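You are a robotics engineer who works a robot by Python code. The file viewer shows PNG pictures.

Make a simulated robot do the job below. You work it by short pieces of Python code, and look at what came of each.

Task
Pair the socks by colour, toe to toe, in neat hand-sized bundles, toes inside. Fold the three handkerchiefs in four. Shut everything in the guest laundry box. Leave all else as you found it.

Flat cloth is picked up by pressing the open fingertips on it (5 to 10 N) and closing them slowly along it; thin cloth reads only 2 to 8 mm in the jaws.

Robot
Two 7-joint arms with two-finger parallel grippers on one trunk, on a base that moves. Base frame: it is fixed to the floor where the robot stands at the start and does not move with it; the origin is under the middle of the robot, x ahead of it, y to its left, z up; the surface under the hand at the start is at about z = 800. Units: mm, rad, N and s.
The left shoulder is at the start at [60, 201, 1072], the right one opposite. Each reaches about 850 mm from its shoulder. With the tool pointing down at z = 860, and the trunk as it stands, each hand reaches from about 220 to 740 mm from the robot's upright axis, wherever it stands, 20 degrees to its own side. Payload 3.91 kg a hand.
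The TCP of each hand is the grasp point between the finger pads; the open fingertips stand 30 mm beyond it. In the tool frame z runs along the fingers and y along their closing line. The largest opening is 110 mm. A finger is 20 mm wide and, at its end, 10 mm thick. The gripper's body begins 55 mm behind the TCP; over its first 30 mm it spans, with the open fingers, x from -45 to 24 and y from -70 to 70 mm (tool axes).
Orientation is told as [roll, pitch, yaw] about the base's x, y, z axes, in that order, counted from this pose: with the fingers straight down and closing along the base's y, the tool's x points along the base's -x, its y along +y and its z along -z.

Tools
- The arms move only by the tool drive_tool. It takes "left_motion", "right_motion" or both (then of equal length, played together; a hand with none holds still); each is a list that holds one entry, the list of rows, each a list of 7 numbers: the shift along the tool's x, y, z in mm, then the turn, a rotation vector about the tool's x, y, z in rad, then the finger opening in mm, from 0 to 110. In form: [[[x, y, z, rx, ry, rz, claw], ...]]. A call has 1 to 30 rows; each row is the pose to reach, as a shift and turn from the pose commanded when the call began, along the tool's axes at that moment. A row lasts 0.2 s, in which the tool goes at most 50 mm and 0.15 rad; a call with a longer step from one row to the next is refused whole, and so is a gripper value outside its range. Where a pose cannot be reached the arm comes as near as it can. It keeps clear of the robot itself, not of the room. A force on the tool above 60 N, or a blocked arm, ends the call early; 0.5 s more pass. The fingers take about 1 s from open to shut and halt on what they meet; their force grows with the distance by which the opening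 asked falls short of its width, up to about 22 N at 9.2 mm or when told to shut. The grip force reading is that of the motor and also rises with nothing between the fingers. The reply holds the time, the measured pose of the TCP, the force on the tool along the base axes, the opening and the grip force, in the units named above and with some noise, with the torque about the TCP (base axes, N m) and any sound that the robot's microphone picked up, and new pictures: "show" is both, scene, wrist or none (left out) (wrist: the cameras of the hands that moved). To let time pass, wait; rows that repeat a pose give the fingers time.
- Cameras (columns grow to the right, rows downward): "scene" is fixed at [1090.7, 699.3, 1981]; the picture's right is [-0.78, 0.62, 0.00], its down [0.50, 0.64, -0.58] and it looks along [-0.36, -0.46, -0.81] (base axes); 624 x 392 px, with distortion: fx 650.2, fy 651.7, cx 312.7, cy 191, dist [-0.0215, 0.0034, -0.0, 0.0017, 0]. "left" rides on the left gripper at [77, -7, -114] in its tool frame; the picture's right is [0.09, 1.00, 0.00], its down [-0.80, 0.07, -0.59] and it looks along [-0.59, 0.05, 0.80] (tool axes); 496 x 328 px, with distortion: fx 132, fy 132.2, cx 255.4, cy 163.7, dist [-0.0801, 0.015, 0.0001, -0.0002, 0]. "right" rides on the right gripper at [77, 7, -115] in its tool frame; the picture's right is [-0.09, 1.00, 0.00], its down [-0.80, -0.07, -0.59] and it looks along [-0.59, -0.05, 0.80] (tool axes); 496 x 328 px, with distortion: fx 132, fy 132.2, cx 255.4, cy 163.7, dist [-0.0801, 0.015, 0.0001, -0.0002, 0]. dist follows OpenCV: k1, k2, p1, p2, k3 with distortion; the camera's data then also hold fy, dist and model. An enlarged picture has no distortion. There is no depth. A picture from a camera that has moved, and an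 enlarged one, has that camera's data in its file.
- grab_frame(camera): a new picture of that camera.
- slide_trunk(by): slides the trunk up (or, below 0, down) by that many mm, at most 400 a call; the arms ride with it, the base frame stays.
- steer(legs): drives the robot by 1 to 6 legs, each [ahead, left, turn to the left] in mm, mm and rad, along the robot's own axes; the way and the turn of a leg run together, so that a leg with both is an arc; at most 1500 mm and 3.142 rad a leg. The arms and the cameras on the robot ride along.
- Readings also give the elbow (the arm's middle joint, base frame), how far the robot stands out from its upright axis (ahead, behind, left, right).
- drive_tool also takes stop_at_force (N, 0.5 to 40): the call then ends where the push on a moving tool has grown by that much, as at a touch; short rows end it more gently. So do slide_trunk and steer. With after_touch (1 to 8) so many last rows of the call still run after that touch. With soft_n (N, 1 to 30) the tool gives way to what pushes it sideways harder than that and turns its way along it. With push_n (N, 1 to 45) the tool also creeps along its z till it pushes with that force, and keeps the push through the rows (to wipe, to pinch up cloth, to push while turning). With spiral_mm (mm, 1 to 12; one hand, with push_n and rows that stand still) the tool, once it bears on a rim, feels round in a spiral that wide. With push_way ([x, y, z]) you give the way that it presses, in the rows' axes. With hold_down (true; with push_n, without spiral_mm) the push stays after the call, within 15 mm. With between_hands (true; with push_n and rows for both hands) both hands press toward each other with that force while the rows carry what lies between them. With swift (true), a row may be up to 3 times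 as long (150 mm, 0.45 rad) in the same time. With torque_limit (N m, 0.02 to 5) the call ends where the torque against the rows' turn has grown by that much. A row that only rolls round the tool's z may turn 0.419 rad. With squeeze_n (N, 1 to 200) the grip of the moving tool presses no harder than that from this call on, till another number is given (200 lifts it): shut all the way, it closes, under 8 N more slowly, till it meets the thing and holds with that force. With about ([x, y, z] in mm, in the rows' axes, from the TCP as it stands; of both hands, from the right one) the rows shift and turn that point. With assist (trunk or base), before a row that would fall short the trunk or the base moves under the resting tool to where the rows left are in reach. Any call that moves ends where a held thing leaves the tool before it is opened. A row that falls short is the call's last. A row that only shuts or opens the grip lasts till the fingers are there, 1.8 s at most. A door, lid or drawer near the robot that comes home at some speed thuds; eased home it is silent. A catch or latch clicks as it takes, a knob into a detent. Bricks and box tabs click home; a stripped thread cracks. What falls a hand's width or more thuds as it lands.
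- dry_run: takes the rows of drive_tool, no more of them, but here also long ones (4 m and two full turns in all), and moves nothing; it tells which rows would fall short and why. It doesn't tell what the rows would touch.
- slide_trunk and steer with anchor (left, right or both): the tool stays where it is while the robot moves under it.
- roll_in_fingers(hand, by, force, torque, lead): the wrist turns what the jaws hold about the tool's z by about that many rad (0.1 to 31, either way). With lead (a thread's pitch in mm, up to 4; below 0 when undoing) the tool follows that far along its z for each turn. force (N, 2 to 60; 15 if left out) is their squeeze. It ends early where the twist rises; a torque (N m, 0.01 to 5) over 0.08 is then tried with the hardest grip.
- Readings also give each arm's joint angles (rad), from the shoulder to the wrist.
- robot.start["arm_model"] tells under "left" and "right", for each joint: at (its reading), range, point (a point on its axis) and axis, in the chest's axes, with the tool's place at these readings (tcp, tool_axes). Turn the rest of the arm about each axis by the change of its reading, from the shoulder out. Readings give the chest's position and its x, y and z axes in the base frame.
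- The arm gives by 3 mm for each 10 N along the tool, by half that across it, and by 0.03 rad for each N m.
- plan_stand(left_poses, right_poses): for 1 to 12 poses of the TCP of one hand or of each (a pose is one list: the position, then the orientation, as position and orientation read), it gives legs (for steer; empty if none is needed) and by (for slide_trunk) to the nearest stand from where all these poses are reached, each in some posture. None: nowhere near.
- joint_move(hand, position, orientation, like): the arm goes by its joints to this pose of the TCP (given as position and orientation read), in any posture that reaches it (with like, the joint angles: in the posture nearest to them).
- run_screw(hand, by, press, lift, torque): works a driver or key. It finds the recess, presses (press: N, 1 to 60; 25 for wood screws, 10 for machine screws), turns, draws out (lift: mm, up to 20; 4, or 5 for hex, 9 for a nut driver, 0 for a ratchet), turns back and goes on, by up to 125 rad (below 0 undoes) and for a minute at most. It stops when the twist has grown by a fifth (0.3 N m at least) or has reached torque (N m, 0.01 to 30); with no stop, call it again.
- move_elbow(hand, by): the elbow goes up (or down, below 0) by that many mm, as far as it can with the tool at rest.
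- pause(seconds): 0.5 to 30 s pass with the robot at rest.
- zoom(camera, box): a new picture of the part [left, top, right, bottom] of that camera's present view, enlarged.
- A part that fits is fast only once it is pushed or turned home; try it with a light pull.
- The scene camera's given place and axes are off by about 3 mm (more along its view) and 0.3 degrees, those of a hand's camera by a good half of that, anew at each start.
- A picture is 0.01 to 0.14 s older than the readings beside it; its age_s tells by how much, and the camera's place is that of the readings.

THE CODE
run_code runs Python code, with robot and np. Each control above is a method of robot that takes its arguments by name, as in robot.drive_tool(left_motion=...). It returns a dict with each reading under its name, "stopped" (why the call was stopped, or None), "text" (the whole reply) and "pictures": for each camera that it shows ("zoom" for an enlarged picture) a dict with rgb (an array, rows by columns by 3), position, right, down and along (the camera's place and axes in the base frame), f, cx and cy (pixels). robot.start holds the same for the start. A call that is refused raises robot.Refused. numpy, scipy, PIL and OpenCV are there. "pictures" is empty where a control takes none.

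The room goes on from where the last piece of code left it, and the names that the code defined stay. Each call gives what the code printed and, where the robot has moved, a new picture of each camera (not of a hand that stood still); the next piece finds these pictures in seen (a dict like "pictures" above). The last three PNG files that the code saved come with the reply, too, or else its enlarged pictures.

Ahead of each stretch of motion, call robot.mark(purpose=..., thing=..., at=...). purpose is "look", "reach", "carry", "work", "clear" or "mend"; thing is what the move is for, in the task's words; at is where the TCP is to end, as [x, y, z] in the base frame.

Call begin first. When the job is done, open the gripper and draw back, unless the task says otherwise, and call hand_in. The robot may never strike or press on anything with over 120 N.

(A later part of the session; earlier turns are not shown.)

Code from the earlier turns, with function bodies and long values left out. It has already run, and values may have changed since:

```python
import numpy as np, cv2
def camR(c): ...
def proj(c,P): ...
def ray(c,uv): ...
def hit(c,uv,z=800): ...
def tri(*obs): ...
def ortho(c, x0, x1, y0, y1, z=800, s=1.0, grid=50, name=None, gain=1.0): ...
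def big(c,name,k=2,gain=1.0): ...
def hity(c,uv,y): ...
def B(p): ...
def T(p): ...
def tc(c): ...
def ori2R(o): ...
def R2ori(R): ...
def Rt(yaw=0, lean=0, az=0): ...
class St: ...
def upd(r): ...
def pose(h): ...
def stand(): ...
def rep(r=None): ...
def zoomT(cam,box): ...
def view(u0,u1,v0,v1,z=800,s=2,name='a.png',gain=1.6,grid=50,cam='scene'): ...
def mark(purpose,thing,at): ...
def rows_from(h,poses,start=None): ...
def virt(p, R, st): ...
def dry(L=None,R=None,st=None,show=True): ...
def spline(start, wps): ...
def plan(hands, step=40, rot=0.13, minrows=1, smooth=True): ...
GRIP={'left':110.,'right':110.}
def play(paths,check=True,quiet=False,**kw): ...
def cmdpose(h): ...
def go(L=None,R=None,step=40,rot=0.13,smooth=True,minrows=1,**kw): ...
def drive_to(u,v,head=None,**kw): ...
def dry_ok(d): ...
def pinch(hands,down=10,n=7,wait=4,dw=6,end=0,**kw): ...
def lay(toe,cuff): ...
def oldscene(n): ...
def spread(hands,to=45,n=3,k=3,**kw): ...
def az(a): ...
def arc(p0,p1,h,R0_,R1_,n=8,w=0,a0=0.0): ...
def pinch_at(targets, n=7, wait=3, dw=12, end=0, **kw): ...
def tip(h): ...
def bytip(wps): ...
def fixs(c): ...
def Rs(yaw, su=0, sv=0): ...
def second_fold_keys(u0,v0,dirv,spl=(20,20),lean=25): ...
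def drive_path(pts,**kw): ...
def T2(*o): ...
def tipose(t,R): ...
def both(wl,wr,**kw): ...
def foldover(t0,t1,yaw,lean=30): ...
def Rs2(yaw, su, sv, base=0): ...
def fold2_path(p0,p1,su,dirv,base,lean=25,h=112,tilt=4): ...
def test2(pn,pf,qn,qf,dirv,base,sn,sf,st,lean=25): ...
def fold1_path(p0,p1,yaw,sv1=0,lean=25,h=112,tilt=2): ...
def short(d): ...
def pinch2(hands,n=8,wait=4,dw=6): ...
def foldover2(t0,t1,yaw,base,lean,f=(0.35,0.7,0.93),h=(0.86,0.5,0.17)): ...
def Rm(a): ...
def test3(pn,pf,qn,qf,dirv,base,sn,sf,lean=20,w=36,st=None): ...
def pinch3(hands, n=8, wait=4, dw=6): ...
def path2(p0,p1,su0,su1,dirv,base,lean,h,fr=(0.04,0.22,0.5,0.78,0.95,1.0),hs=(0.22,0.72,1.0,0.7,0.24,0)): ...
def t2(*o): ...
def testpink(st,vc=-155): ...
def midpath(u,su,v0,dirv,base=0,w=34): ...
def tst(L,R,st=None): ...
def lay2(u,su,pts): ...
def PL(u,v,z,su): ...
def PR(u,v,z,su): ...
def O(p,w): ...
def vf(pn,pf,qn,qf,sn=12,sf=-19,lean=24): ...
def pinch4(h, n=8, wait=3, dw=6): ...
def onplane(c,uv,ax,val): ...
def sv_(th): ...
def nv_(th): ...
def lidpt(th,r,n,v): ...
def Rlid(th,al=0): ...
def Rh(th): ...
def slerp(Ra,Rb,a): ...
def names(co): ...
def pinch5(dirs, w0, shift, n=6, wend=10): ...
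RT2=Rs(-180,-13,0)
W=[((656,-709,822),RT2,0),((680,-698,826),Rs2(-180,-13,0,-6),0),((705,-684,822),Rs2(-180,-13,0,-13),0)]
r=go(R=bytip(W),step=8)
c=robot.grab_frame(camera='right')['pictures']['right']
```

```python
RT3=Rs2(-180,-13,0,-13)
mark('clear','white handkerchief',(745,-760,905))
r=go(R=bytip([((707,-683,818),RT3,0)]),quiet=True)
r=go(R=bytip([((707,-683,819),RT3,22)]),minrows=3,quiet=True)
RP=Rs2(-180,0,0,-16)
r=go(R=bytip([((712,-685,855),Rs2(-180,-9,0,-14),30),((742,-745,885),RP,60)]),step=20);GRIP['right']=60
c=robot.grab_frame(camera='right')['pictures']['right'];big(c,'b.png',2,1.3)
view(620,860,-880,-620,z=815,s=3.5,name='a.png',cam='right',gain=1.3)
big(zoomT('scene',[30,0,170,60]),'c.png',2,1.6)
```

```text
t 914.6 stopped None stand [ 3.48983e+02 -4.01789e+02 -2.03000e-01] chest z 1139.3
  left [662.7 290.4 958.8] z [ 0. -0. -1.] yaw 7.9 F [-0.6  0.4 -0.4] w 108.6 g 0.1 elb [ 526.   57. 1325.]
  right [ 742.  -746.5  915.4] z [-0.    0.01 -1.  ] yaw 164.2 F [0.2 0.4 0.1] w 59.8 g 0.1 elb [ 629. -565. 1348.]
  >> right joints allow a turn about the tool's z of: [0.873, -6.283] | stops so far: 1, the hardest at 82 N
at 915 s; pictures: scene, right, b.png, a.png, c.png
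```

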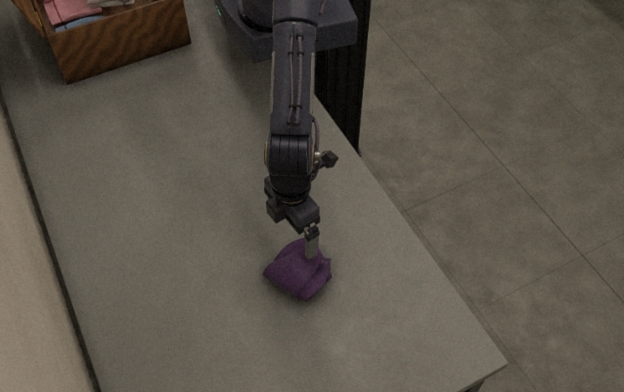

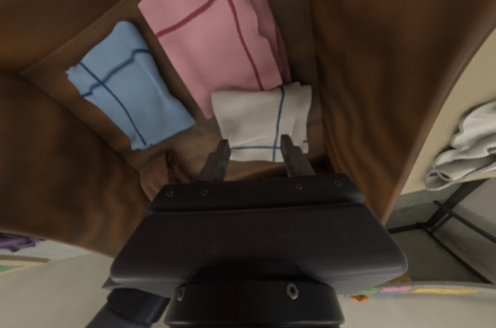

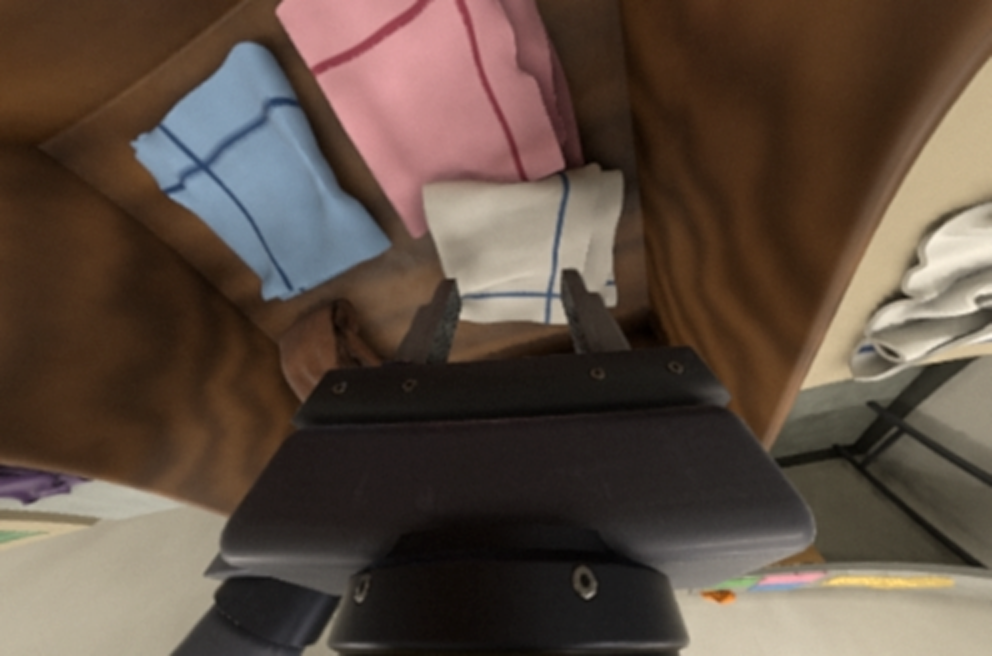

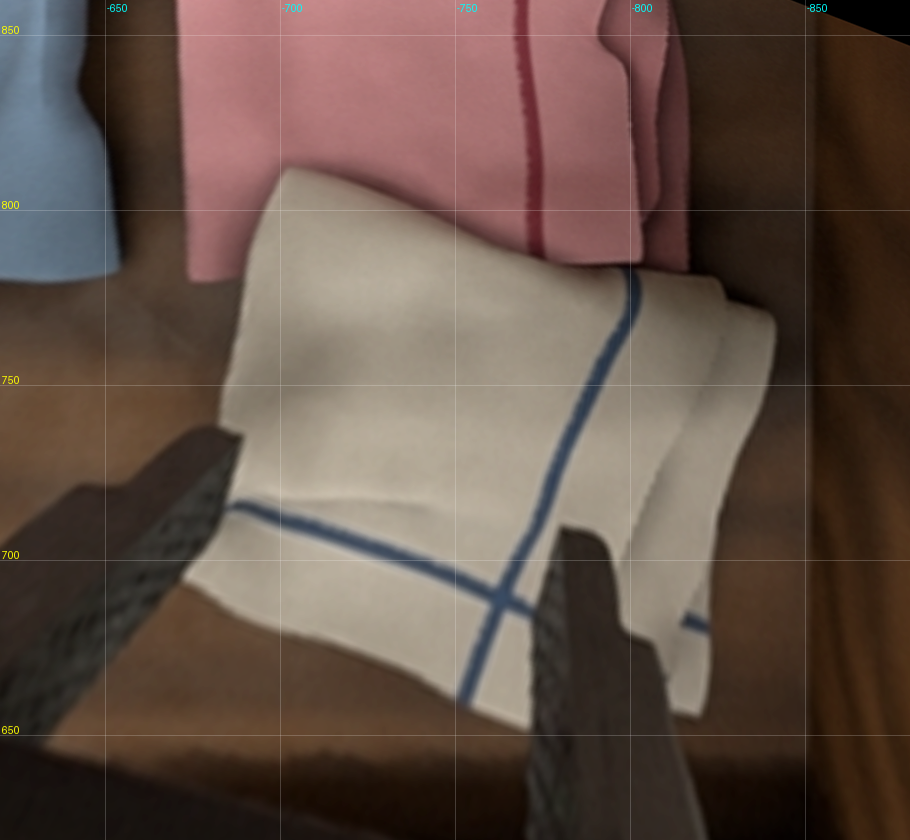

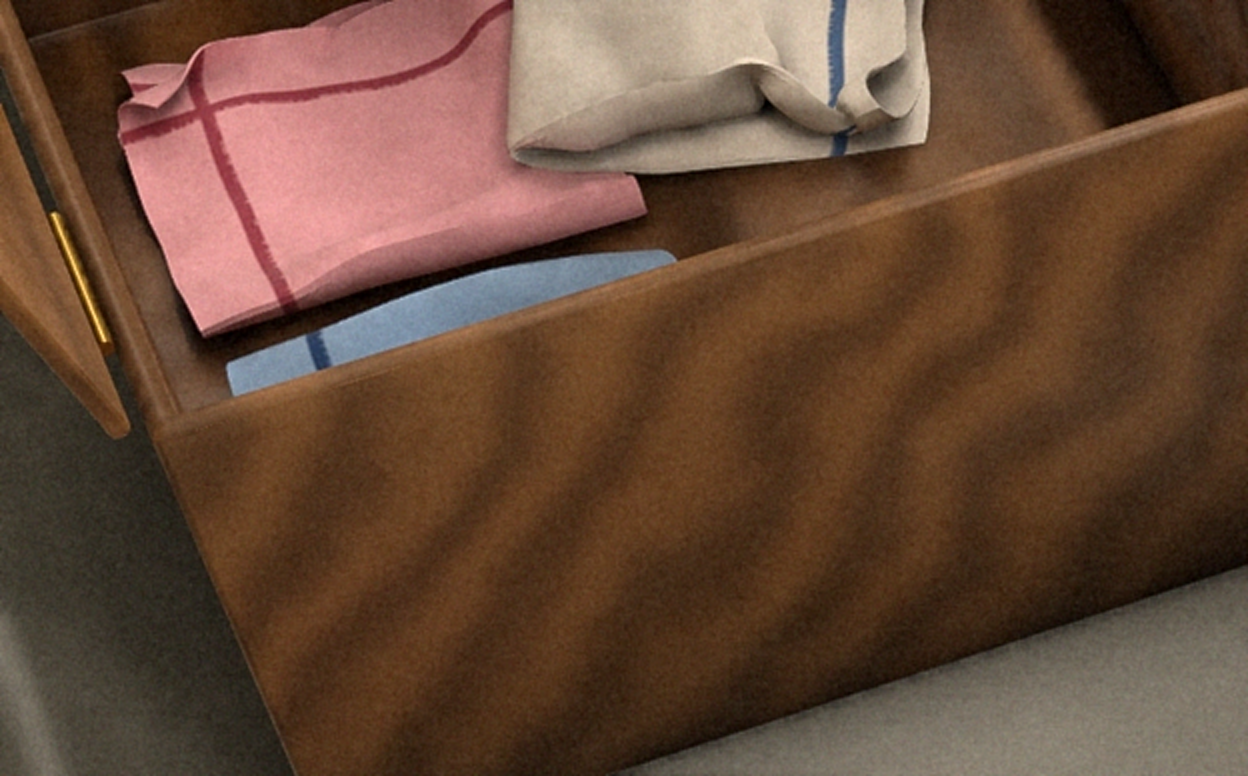

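```python
import inspect
print(pose('left'),pose('right'),tip('left'),tip('right'),stand())
```

```text
(array([662.66431999, 290.38727418, 958.8       ]), array([[-0.99048518, -0.13755421,  0.00423708],
       [-0.1375613 ,  0.99049222, -0.00143074],
       [-0.00399999, -0.00199998, -0.99999   ]]), 108.6) (array([ 741.98904129, -746.52959259,  915.4       ]), array([[ 9.62262171e-01, -2.72123495e-01, -5.63922150e-04],
       [-2.72116730e-01, -9.62249346e-01,  5.35552781e-03],
       [-1.99999867e-03, -4.99996917e-03, -9.99985500e-01]]), 59.8) [662.79143235 290.34435205 928.8003    ] [ 741.97212363 -746.36892675  885.400435  ] [ 3.48983153e+02 -4.01789210e+02 -2.03000000e-01]
at 915 s; pictures: none, as the robot has not moved
```

```python
view(560,980,-900,-400,z=815,s=2,name='a.png')
r=robot.grab_frame(camera='right'); big(r['pictures']['right'],'b.png',2,1.2)
r=robot.grab_frame(camera='left'); big(r['pictures']['left'],'c.png',2,1.2)
```

```text
at 915 s; pictures: a.png, b.png, c.png
```

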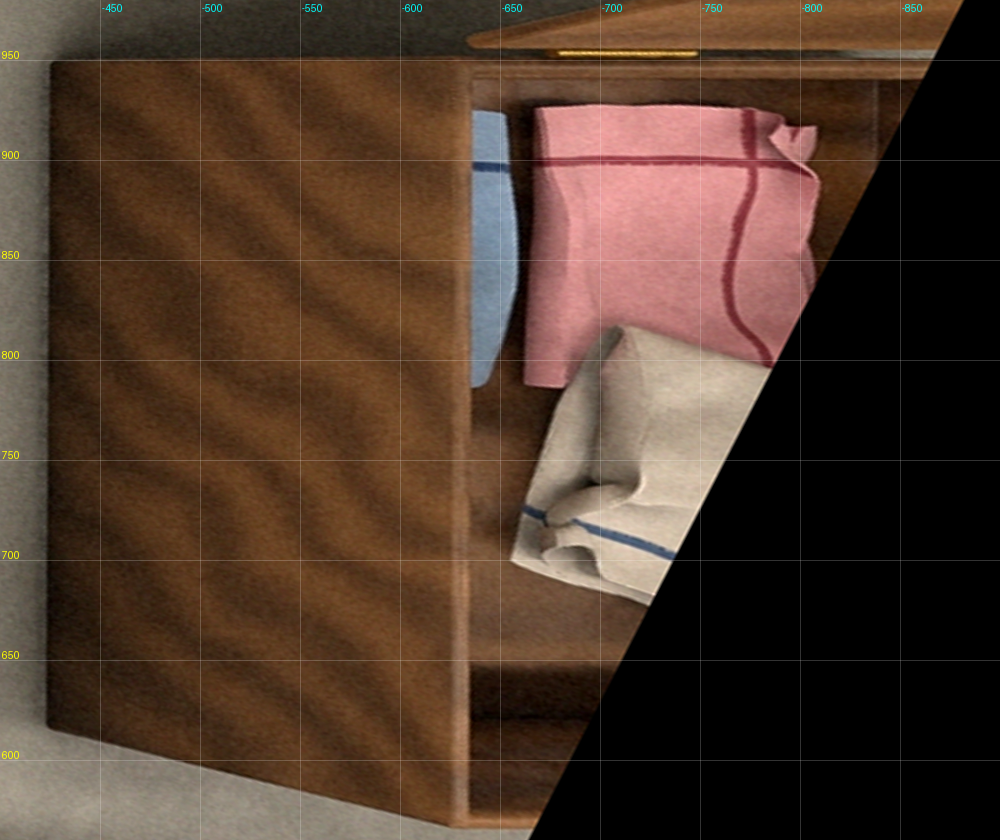

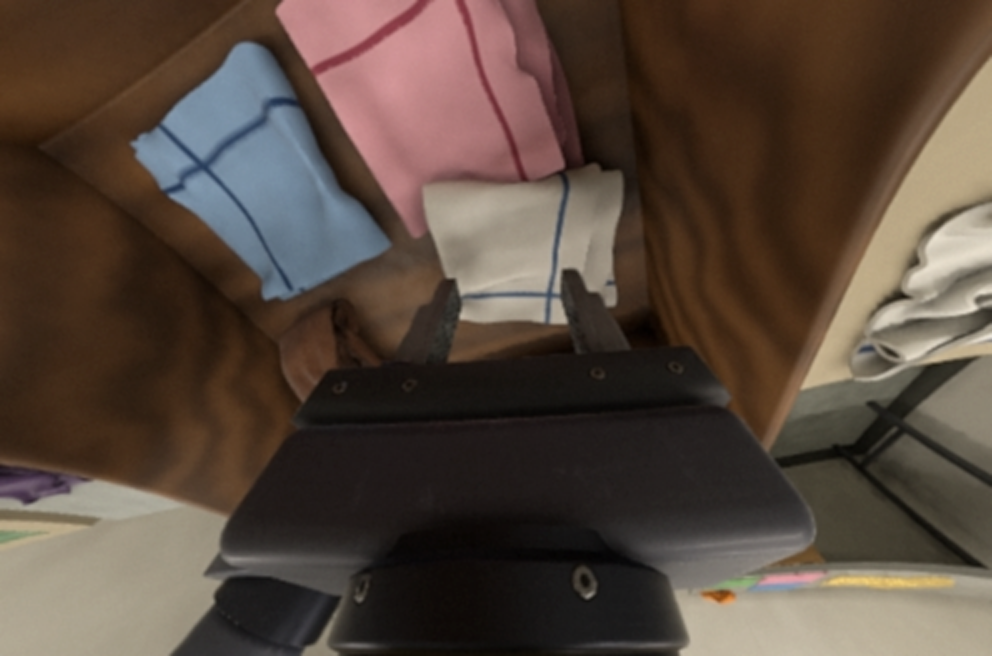

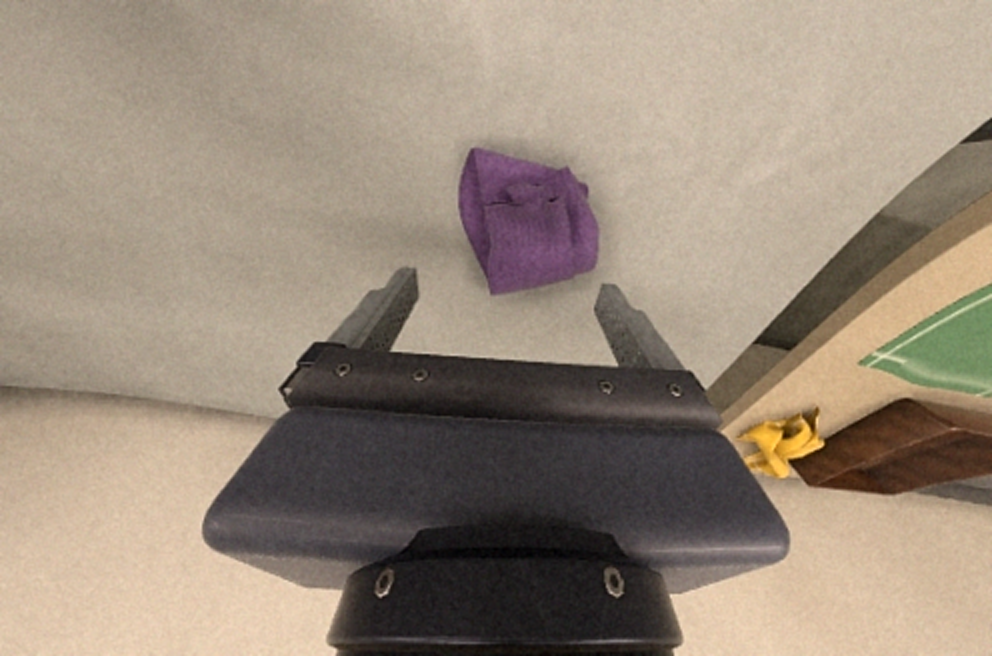

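```python
r=robot.grab_frame(camera='scene'); big(r['pictures']['scene'],'a.png',2,1.2)
view(540,800,180,440,z=815,s=3,name='b.png',gain=2.0,grid=20)
z=robot.zoom(camera='left',box=[200,50,330,170]); big(z['pictures']['zoom'],'c.png',1,1.6)
```

```text
at 915 s; pictures: a.png, b.png, c.png
```

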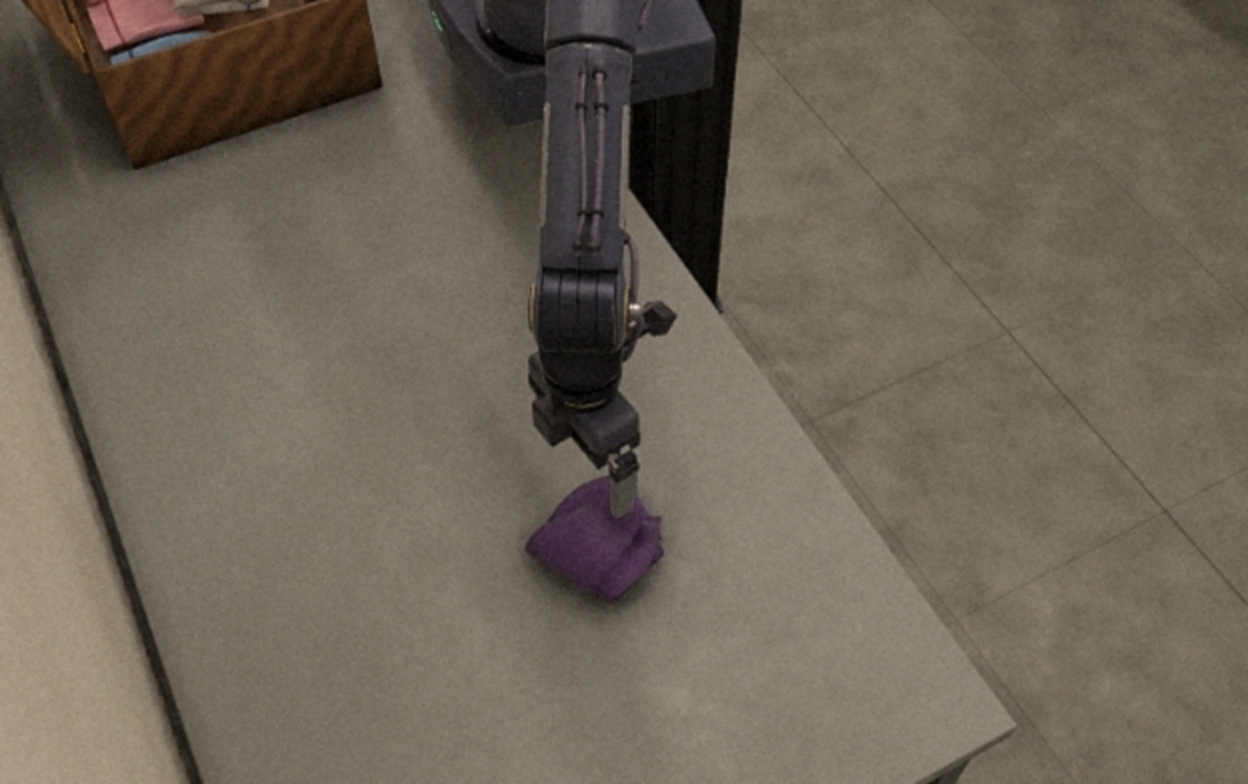

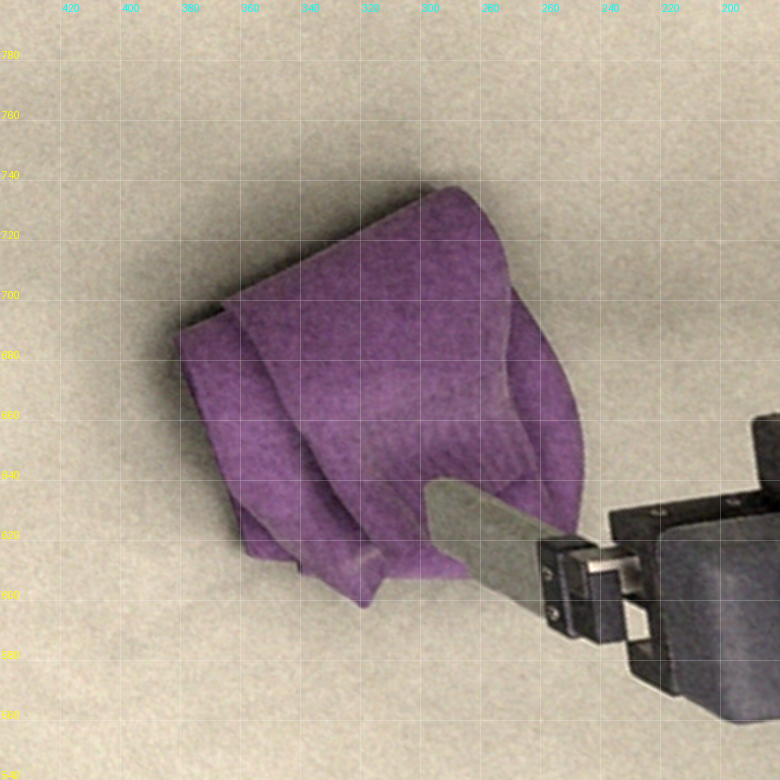

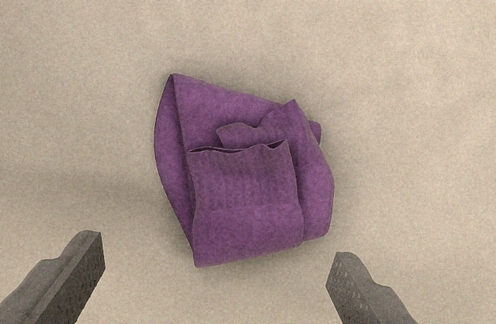

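```python
view(560,780,200,420,z=802,s=4,name='a.png',gain=1.6,grid=20,cam='left')
view(560,780,200,420,z=825,s=4,name='b.png',gain=1.6,grid=20,cam='left')
view(560,780,200,420,z=802,s=4,name='c.png',gain=2.0,grid=20)
```

```text
at 915 s; pictures: a.png, b.png, c.png
```

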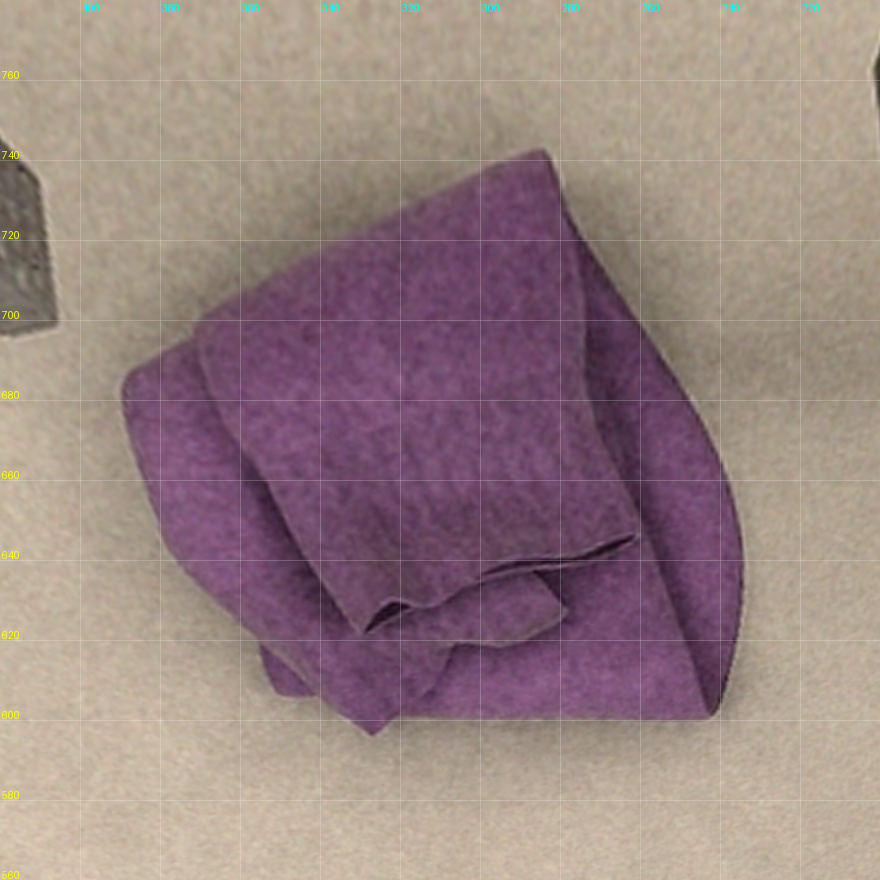

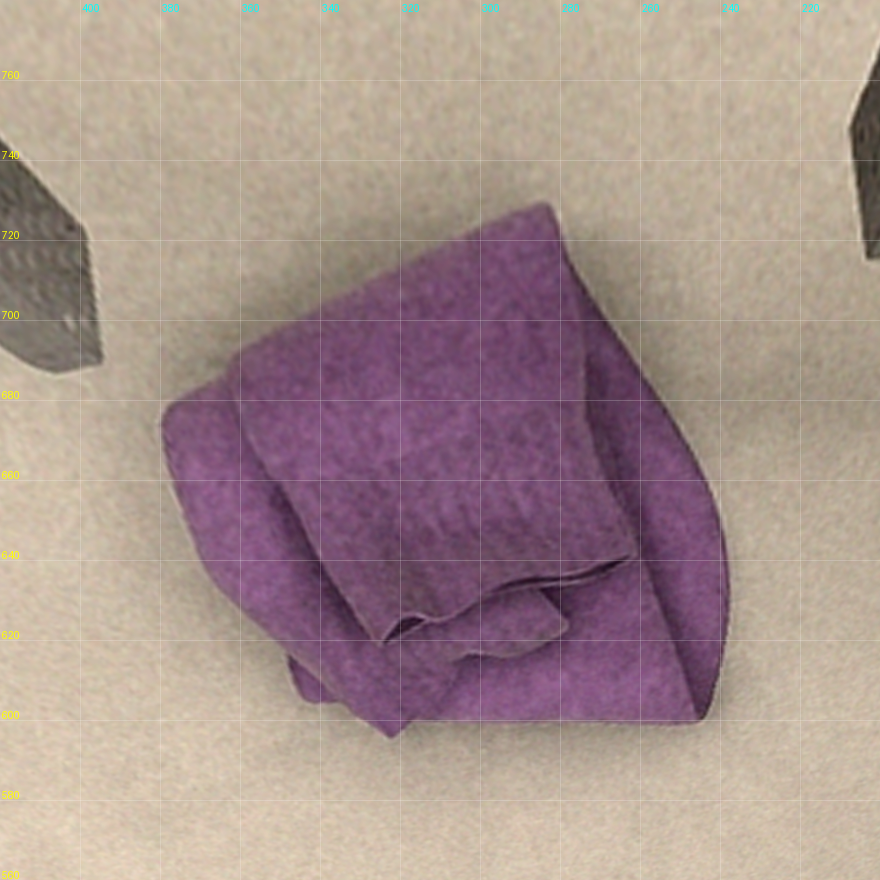

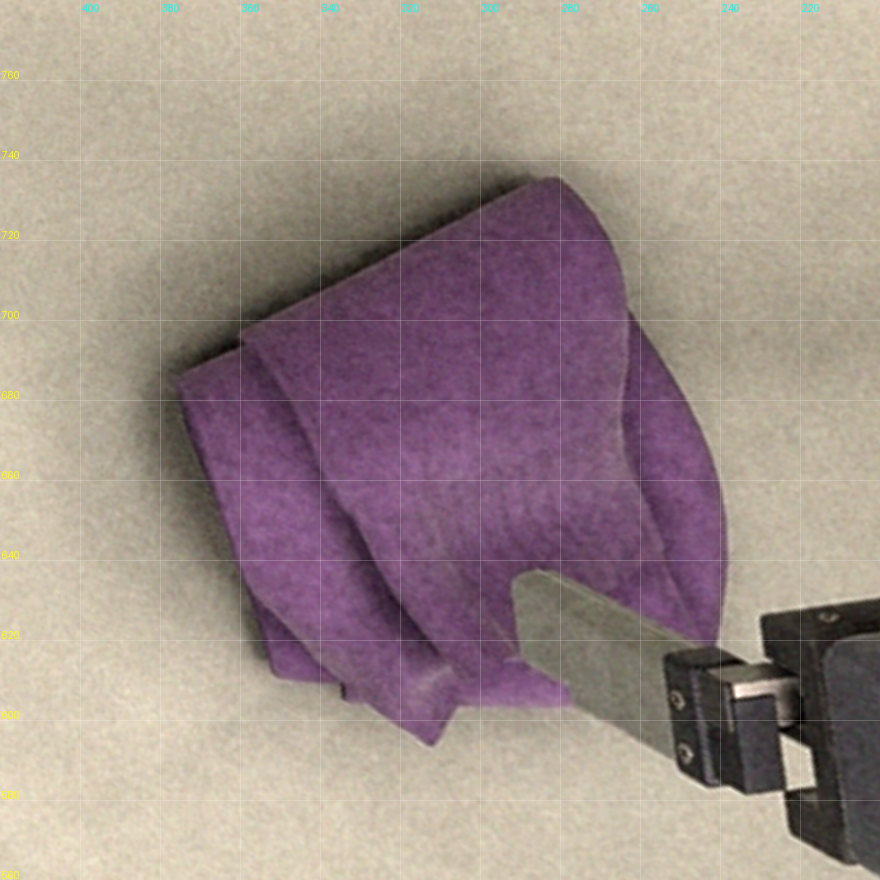

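```python
z=robot.zoom(camera='right',box=[200,65,330,180]); big(z['pictures']['zoom'],'a.png',2,1.6)
z=robot.zoom(camera='scene',box=[30,0,150,50]); big(z['pictures']['zoom'],'b.png',2,1.5)
view(600,860,-880,-620,z=815,s=3,name='c.png',gain=1.6,grid=20,cam='right')
```

```text
at 915 s; pictures: a.png, b.png, c.png
```

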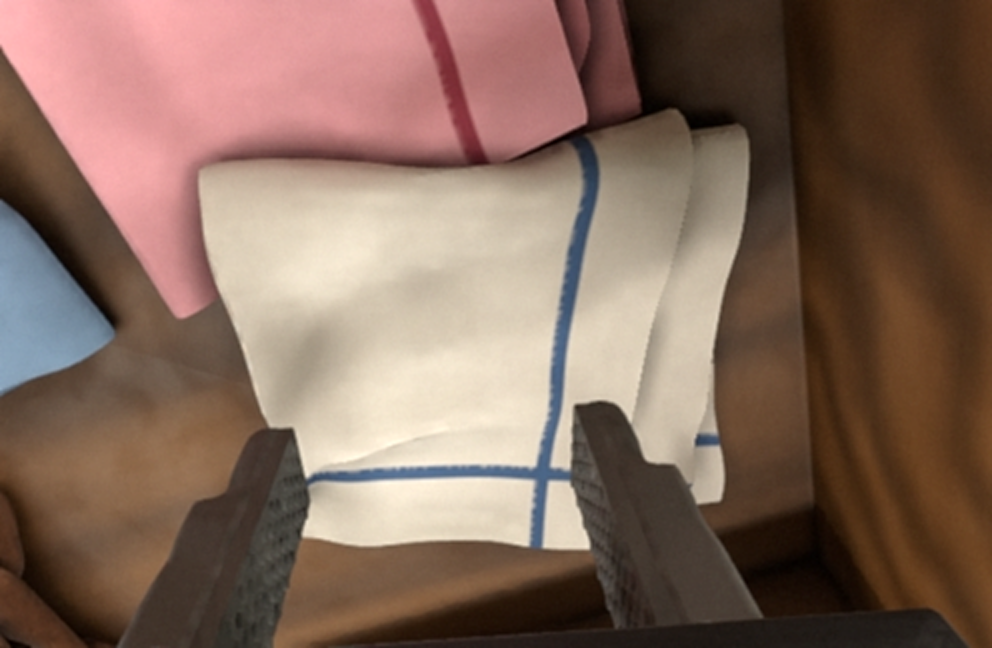

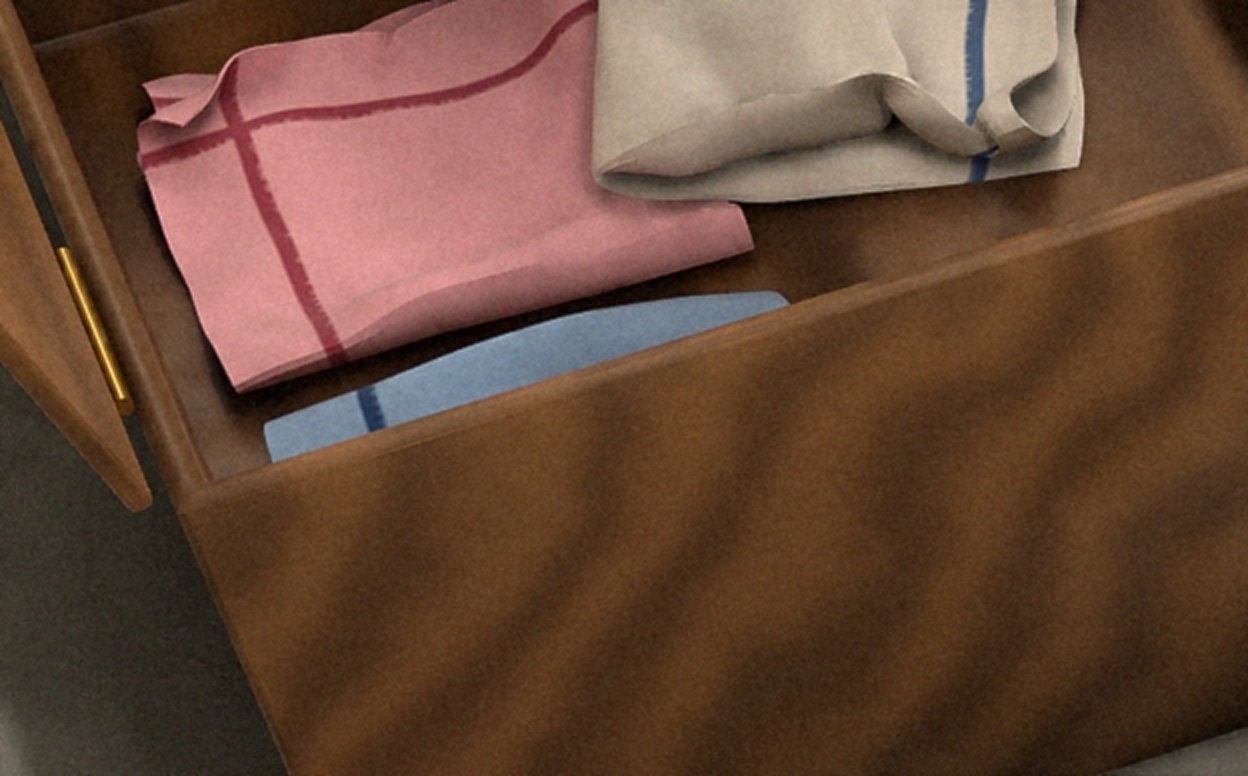

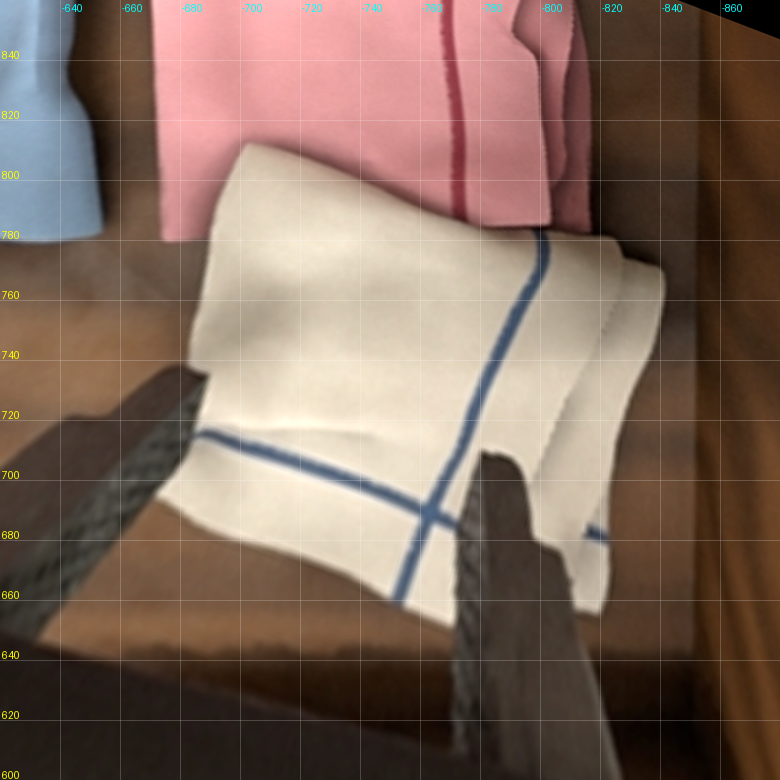

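```python
Rr=Rs2(-180,0,0,-16)
mark('work','white handkerchief (press the fold flat)',[742,-738,842])
r=go(R=bytip([([742,-738,835],Rr,60),([742,-738,818],Rr,60)]),step=15)
print(r['text'][-600:] if isinstance(r,dict) else r)
```

```text
t 916.0 stopped None stand [ 3.48983e+02 -4.01789e+02 -2.03000e-01] chest z 1139.3
  left [662.5 290.5 958.8] z [ 0. -0. -1.] yaw 7.9 F [-0.7  0.4 -0.2] w 108.6 g 0.0 elb [ 526.   56. 1325.]
  right [ 741.8 -737.3  847.5] z [ 0. -0. -1.] yaw 164.1 F [-0.2  0.4  0.4] w 59.8 g 0.0 elb [ 658. -580. 1310.]
  >> right joints allow a turn about the tool's z of: [0.873, -6.283] | stops so far: 1, the hardest at 82 N
 0.005, 2.672]
right_force: [-0.1, 0.4, 0.4]
right_moment: [-0.06, -0.02, -0.01]
right_gripper_width: 59.8
right_grip_force: 0.0
right_joint angles: [-0.468, 1.176, -0.937, 1.806, 0.983, 0.602, 2.314]
right_elbow: [534.9, -695.0, 1310.0]
right joints allow a turn about the tool's z of: [0.873, -6.283]
trunk travel left (down, up): [-584.0, 6.0]
robot x, y, heading: [265.9, -461.0, -0.395]
stands out: [560.0, 290.0, 810.0, 310.0]
chest position: [268.9, -458.5, 1139.3]
chest axes: [[0.9221, -0.3869, -0.0015], [0.3869, 0.9221, -0.0014], [0.0019, 0.0008, 1.0]]
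stops so far: 1, the hardest at 82 N
at 916 s; pictures: scene, right
```

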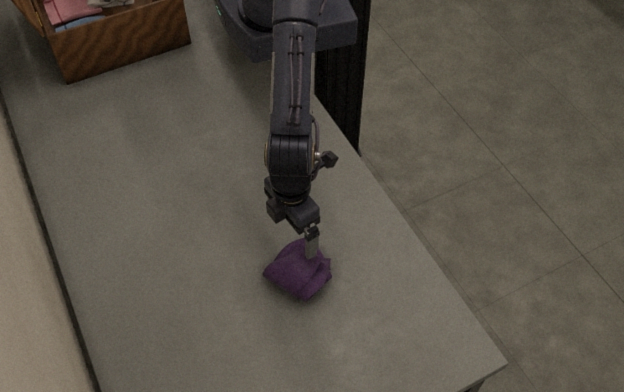

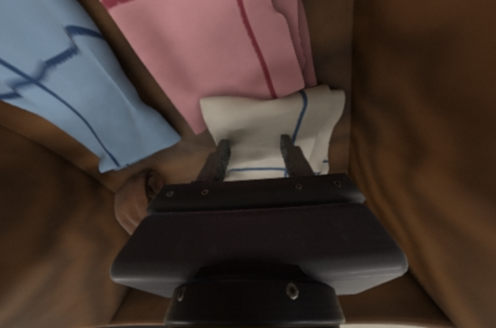

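```python
r=robot.drive_tool(right_motion=[[[0,0,0,0,0,0,60]]*7],push_n=4); upd(r); rep(r)
mark('clear','white handkerchief',[742,-740,930])
r=go(R=bytip([([742,-740,900],Rr,60)]),step=30)
z=robot.zoom(camera='right',box=[200,65,330,180]); big(z['pictures']['zoom'],'a.png',2,1.6)
z=robot.zoom(camera='scene',box=[30,0,150,50]); big(z['pictures']['zoom'],'b.png',2,1.5)
```

```text
t 917.5 stopped None stand [ 3.48983e+02 -4.01789e+02 -2.03000e-01] chest z 1139.3
  left [662.6 290.5 958.7] z [ 0. -0. -1.] yaw 7.9 F [-0.7  0.5 -0.1] w 108.6 g 0.0 elb [ 526.   56. 1325.]
  right [ 741.8 -736.9  842.8] z [ 0.01  0.   -1.  ] yaw 164.1 F [0.3 0.2 1. ] w 59.8 g 0.1 elb [ 659. -583. 1307.]
  >> right joints allow a turn about the tool's z of: [0.873, -6.283] | stops so far: 1, the hardest at 82 N
t 918.6 stopped None stand [ 3.48983e+02 -4.01789e+02 -2.03000e-01] chest z 1139.2
  left [662.5 290.5 958.7] z [ 0. -0. -1.] yaw 7.9 F [-0.7  0.4  0. ] w 108.6 g 0.1 elb [ 527.   57. 1325.]
  right [ 741.2 -740.4  929.3] z [ 0. -0. -1.] yaw 163.6 F [ 0.4  0.6 -0.3] w 59.8 g 0.1 elb [ 620. -558. 1358.]
  >> right joints allow a turn about the tool's z of: [0.698, -6.283] | stops so far: 1, the hardest at 82 N
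at 919 s; pictures: scene, right, a.png, b.png
```

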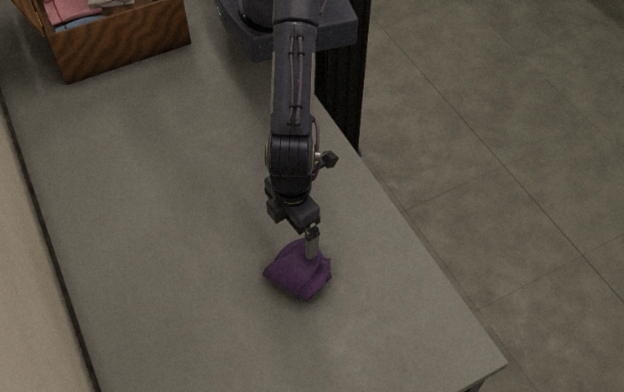

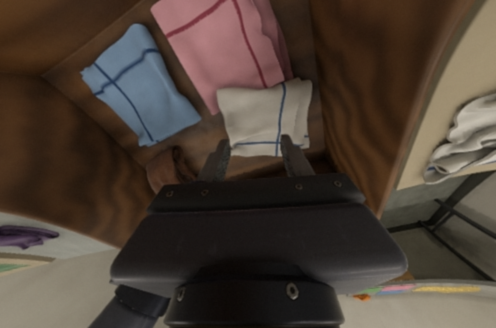

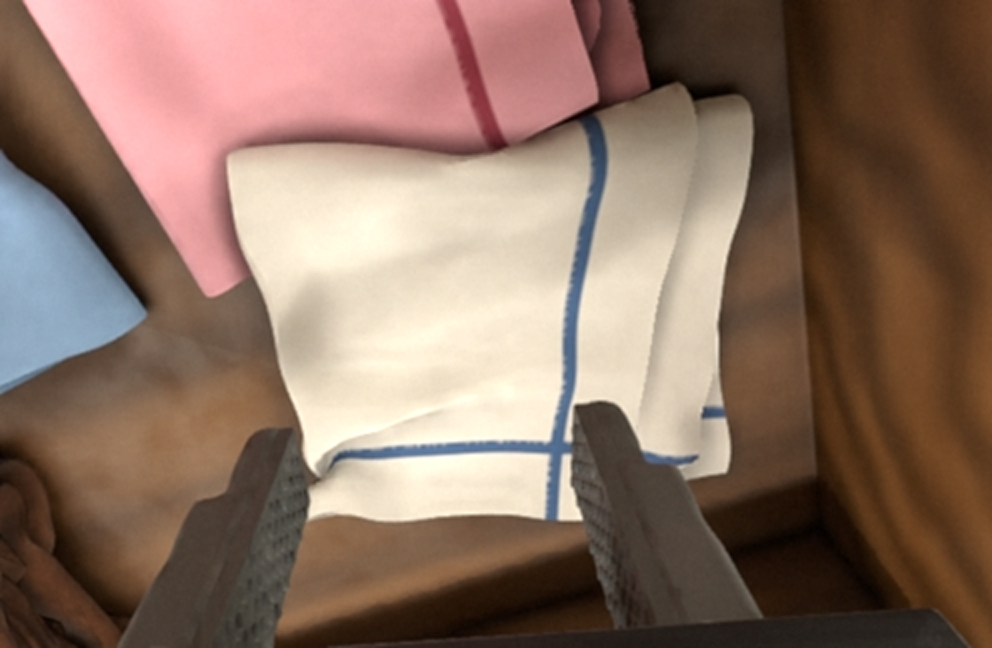

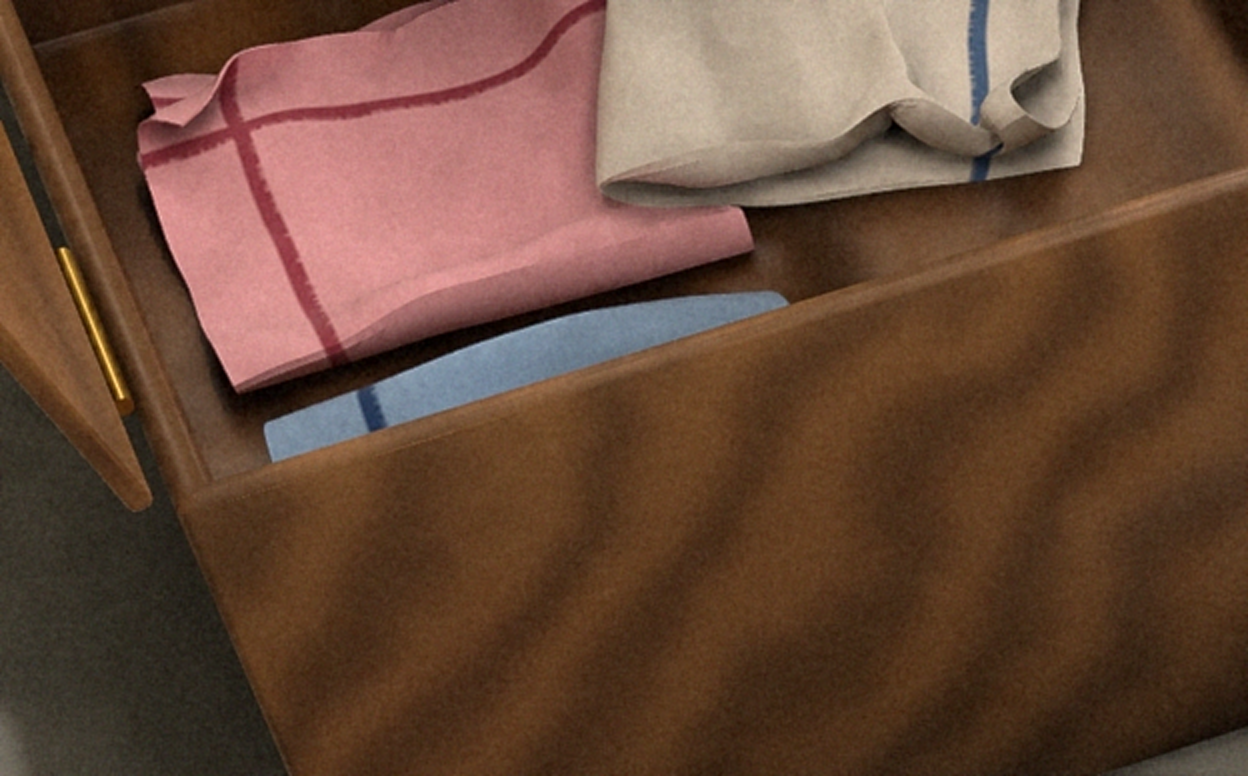

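```python
a_=np.array([np.cos(np.radians(20)),np.sin(np.radians(20)),0]);d_=np.array([-a_[1],a_[0],0])
pp=a_*728+d_*74.5
Rp=Rs2(0,-2,0,20)
# tilt so that left (+v) finger tip is lower
for sv in (-2.5,2.5):
    R_=Rs2(0,-2,sv,20); print(sv,R_[:,1])
wr=[([735,-740,1010],Rr,60),([690,-760,1080],Rs(-150,0,0),50),([545,-800,1130],Rs(-90,10,0),36)]
wl=[([pp[0],pp[1],880],Rp,110),([pp[0],pp[1],850],Rp,110)]
print(pp,tst(wl,wr))
print(tst(wl+[([pp[0],pp[1],803],Rp,110),([pp[0],pp[1],900],Rp,24),([680,-200,1045],Rs(0,-6,0),24),([693,-628,1045],Rs(0,-12,0),24),([693,-628,816],Rs(0,-12,0),24)],wr))
```

```text
-2.5 [-0.34169462  0.93879824 -0.04361939]
2.5 [-0.34169462  0.93879824  0.04361939]
Traceback (most recent call last):
  File "code291", line 9, in <module>
    print(pp,tst(wl,wr))
             ~~~^^^^^^^
  File "code159", line 6, in tst
    d=dry(L=bytip(L) if L else None,R=bytip(R) if R else None,st=st,show=False)
Refused: give rows for one hand, or as many for the one as for the other
at 919 s; pictures: none, as the robot has not moved
```

```python
Rp=Rs2(0,-2,-2.5,20)
wl=[([pp[0],pp[1],900],Rp,110),([pp[0],pp[1],870],Rp,110),([pp[0],pp[1],850],Rp,110)]
print(pp,tst(wl,wr))
print(tst(wl+[([pp[0],pp[1],803],Rp,110),([pp[0],pp[1],900],Rp,24),([680,-200,1045],Rs(0,-6,0),24),([693,-628,1045],Rs(0,-12,0),24),([693,-628,816],Rs(0,-12,0),24)],None))
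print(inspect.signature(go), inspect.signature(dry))
```

```text
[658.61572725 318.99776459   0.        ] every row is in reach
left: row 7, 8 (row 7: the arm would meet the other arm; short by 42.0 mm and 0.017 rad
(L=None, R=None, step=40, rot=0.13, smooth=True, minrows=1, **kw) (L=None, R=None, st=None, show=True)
at 919 s; pictures: scene
```

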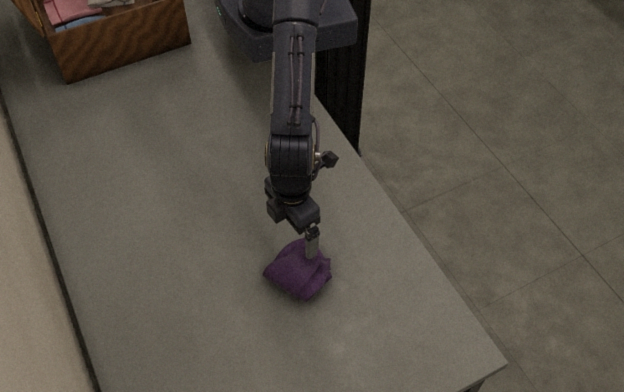

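```python
wl2=wl+[([pp[0],pp[1],803],Rp,110),([pp[0],pp[1],900],Rp,24),([680,-200,1045],Rs(0,-6,0),24),([693,-628,1045],Rs(0,-12,0),24),([693,-628,816],Rs(0,-12,0),24)]
for wp in ([545,-800,1130],[560,-860,1130],[600,-950,1100]):
    wr_=wr[:2]+[(wp,Rs(-90,10,0),36)]
    print(wp,tst(wl2,wr_+[wr_[-1]]*5))
```

```text
[545, -800, 1130] every row is in reach
[560, -860, 1130] every row is in reach
[600, -950, 1100] every row is in reach
at 919 s; pictures: scene
```

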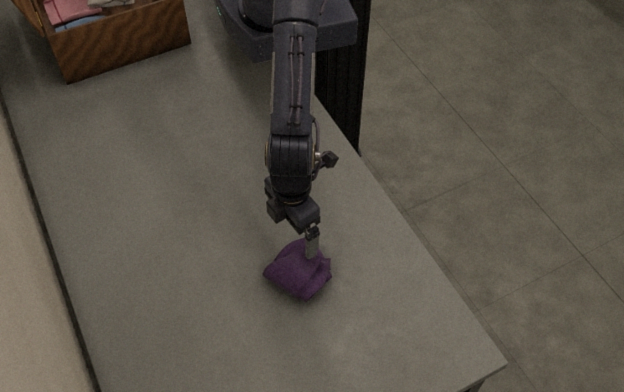

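```python
wr=[([738,-740,1010],Rr,60),([690,-770,1080],Rs(-160,0,0),50),([555,-820,1130],Rs(-90,0,0),36)]
mark('reach','purple sock bundle',[pp[0],pp[1],880])
r=both(wl,wr)
view(560,780,200,420,z=820,s=4,name='a.png',gain=1.6,grid=20,cam='left')
view(560,780,200,420,z=820,s=4,name='b.png',gain=2.0,grid=20)
```

```text
t 923.6 stopped None stand [ 3.48983e+02 -4.01789e+02 -2.03000e-01] chest z 1139.8
  left [658.7 320.5 880. ] z [-0.02 -0.05 -1.  ] yaw 20.2 F [-0.6  0.1  0. ] w 108.6 g 0.1 elb [ 540.   93. 1247.]
  right [ 557.2 -820.4 1160. ] z [-0. -0. -1.] yaw -89.8 F [ 0.1  0.3 -0.2] w 34.7 g 0.1 elb [ 349. -618. 1477.]
  >> left joints allow a turn about the tool's z of: [2.443, -4.189] | right joints allow a turn about the tool's z of: [3.491, -3.84] | stops so far: 1, the hardest at 82 N
at 924 s; pictures: scene, right, left, a.png, b.png
```

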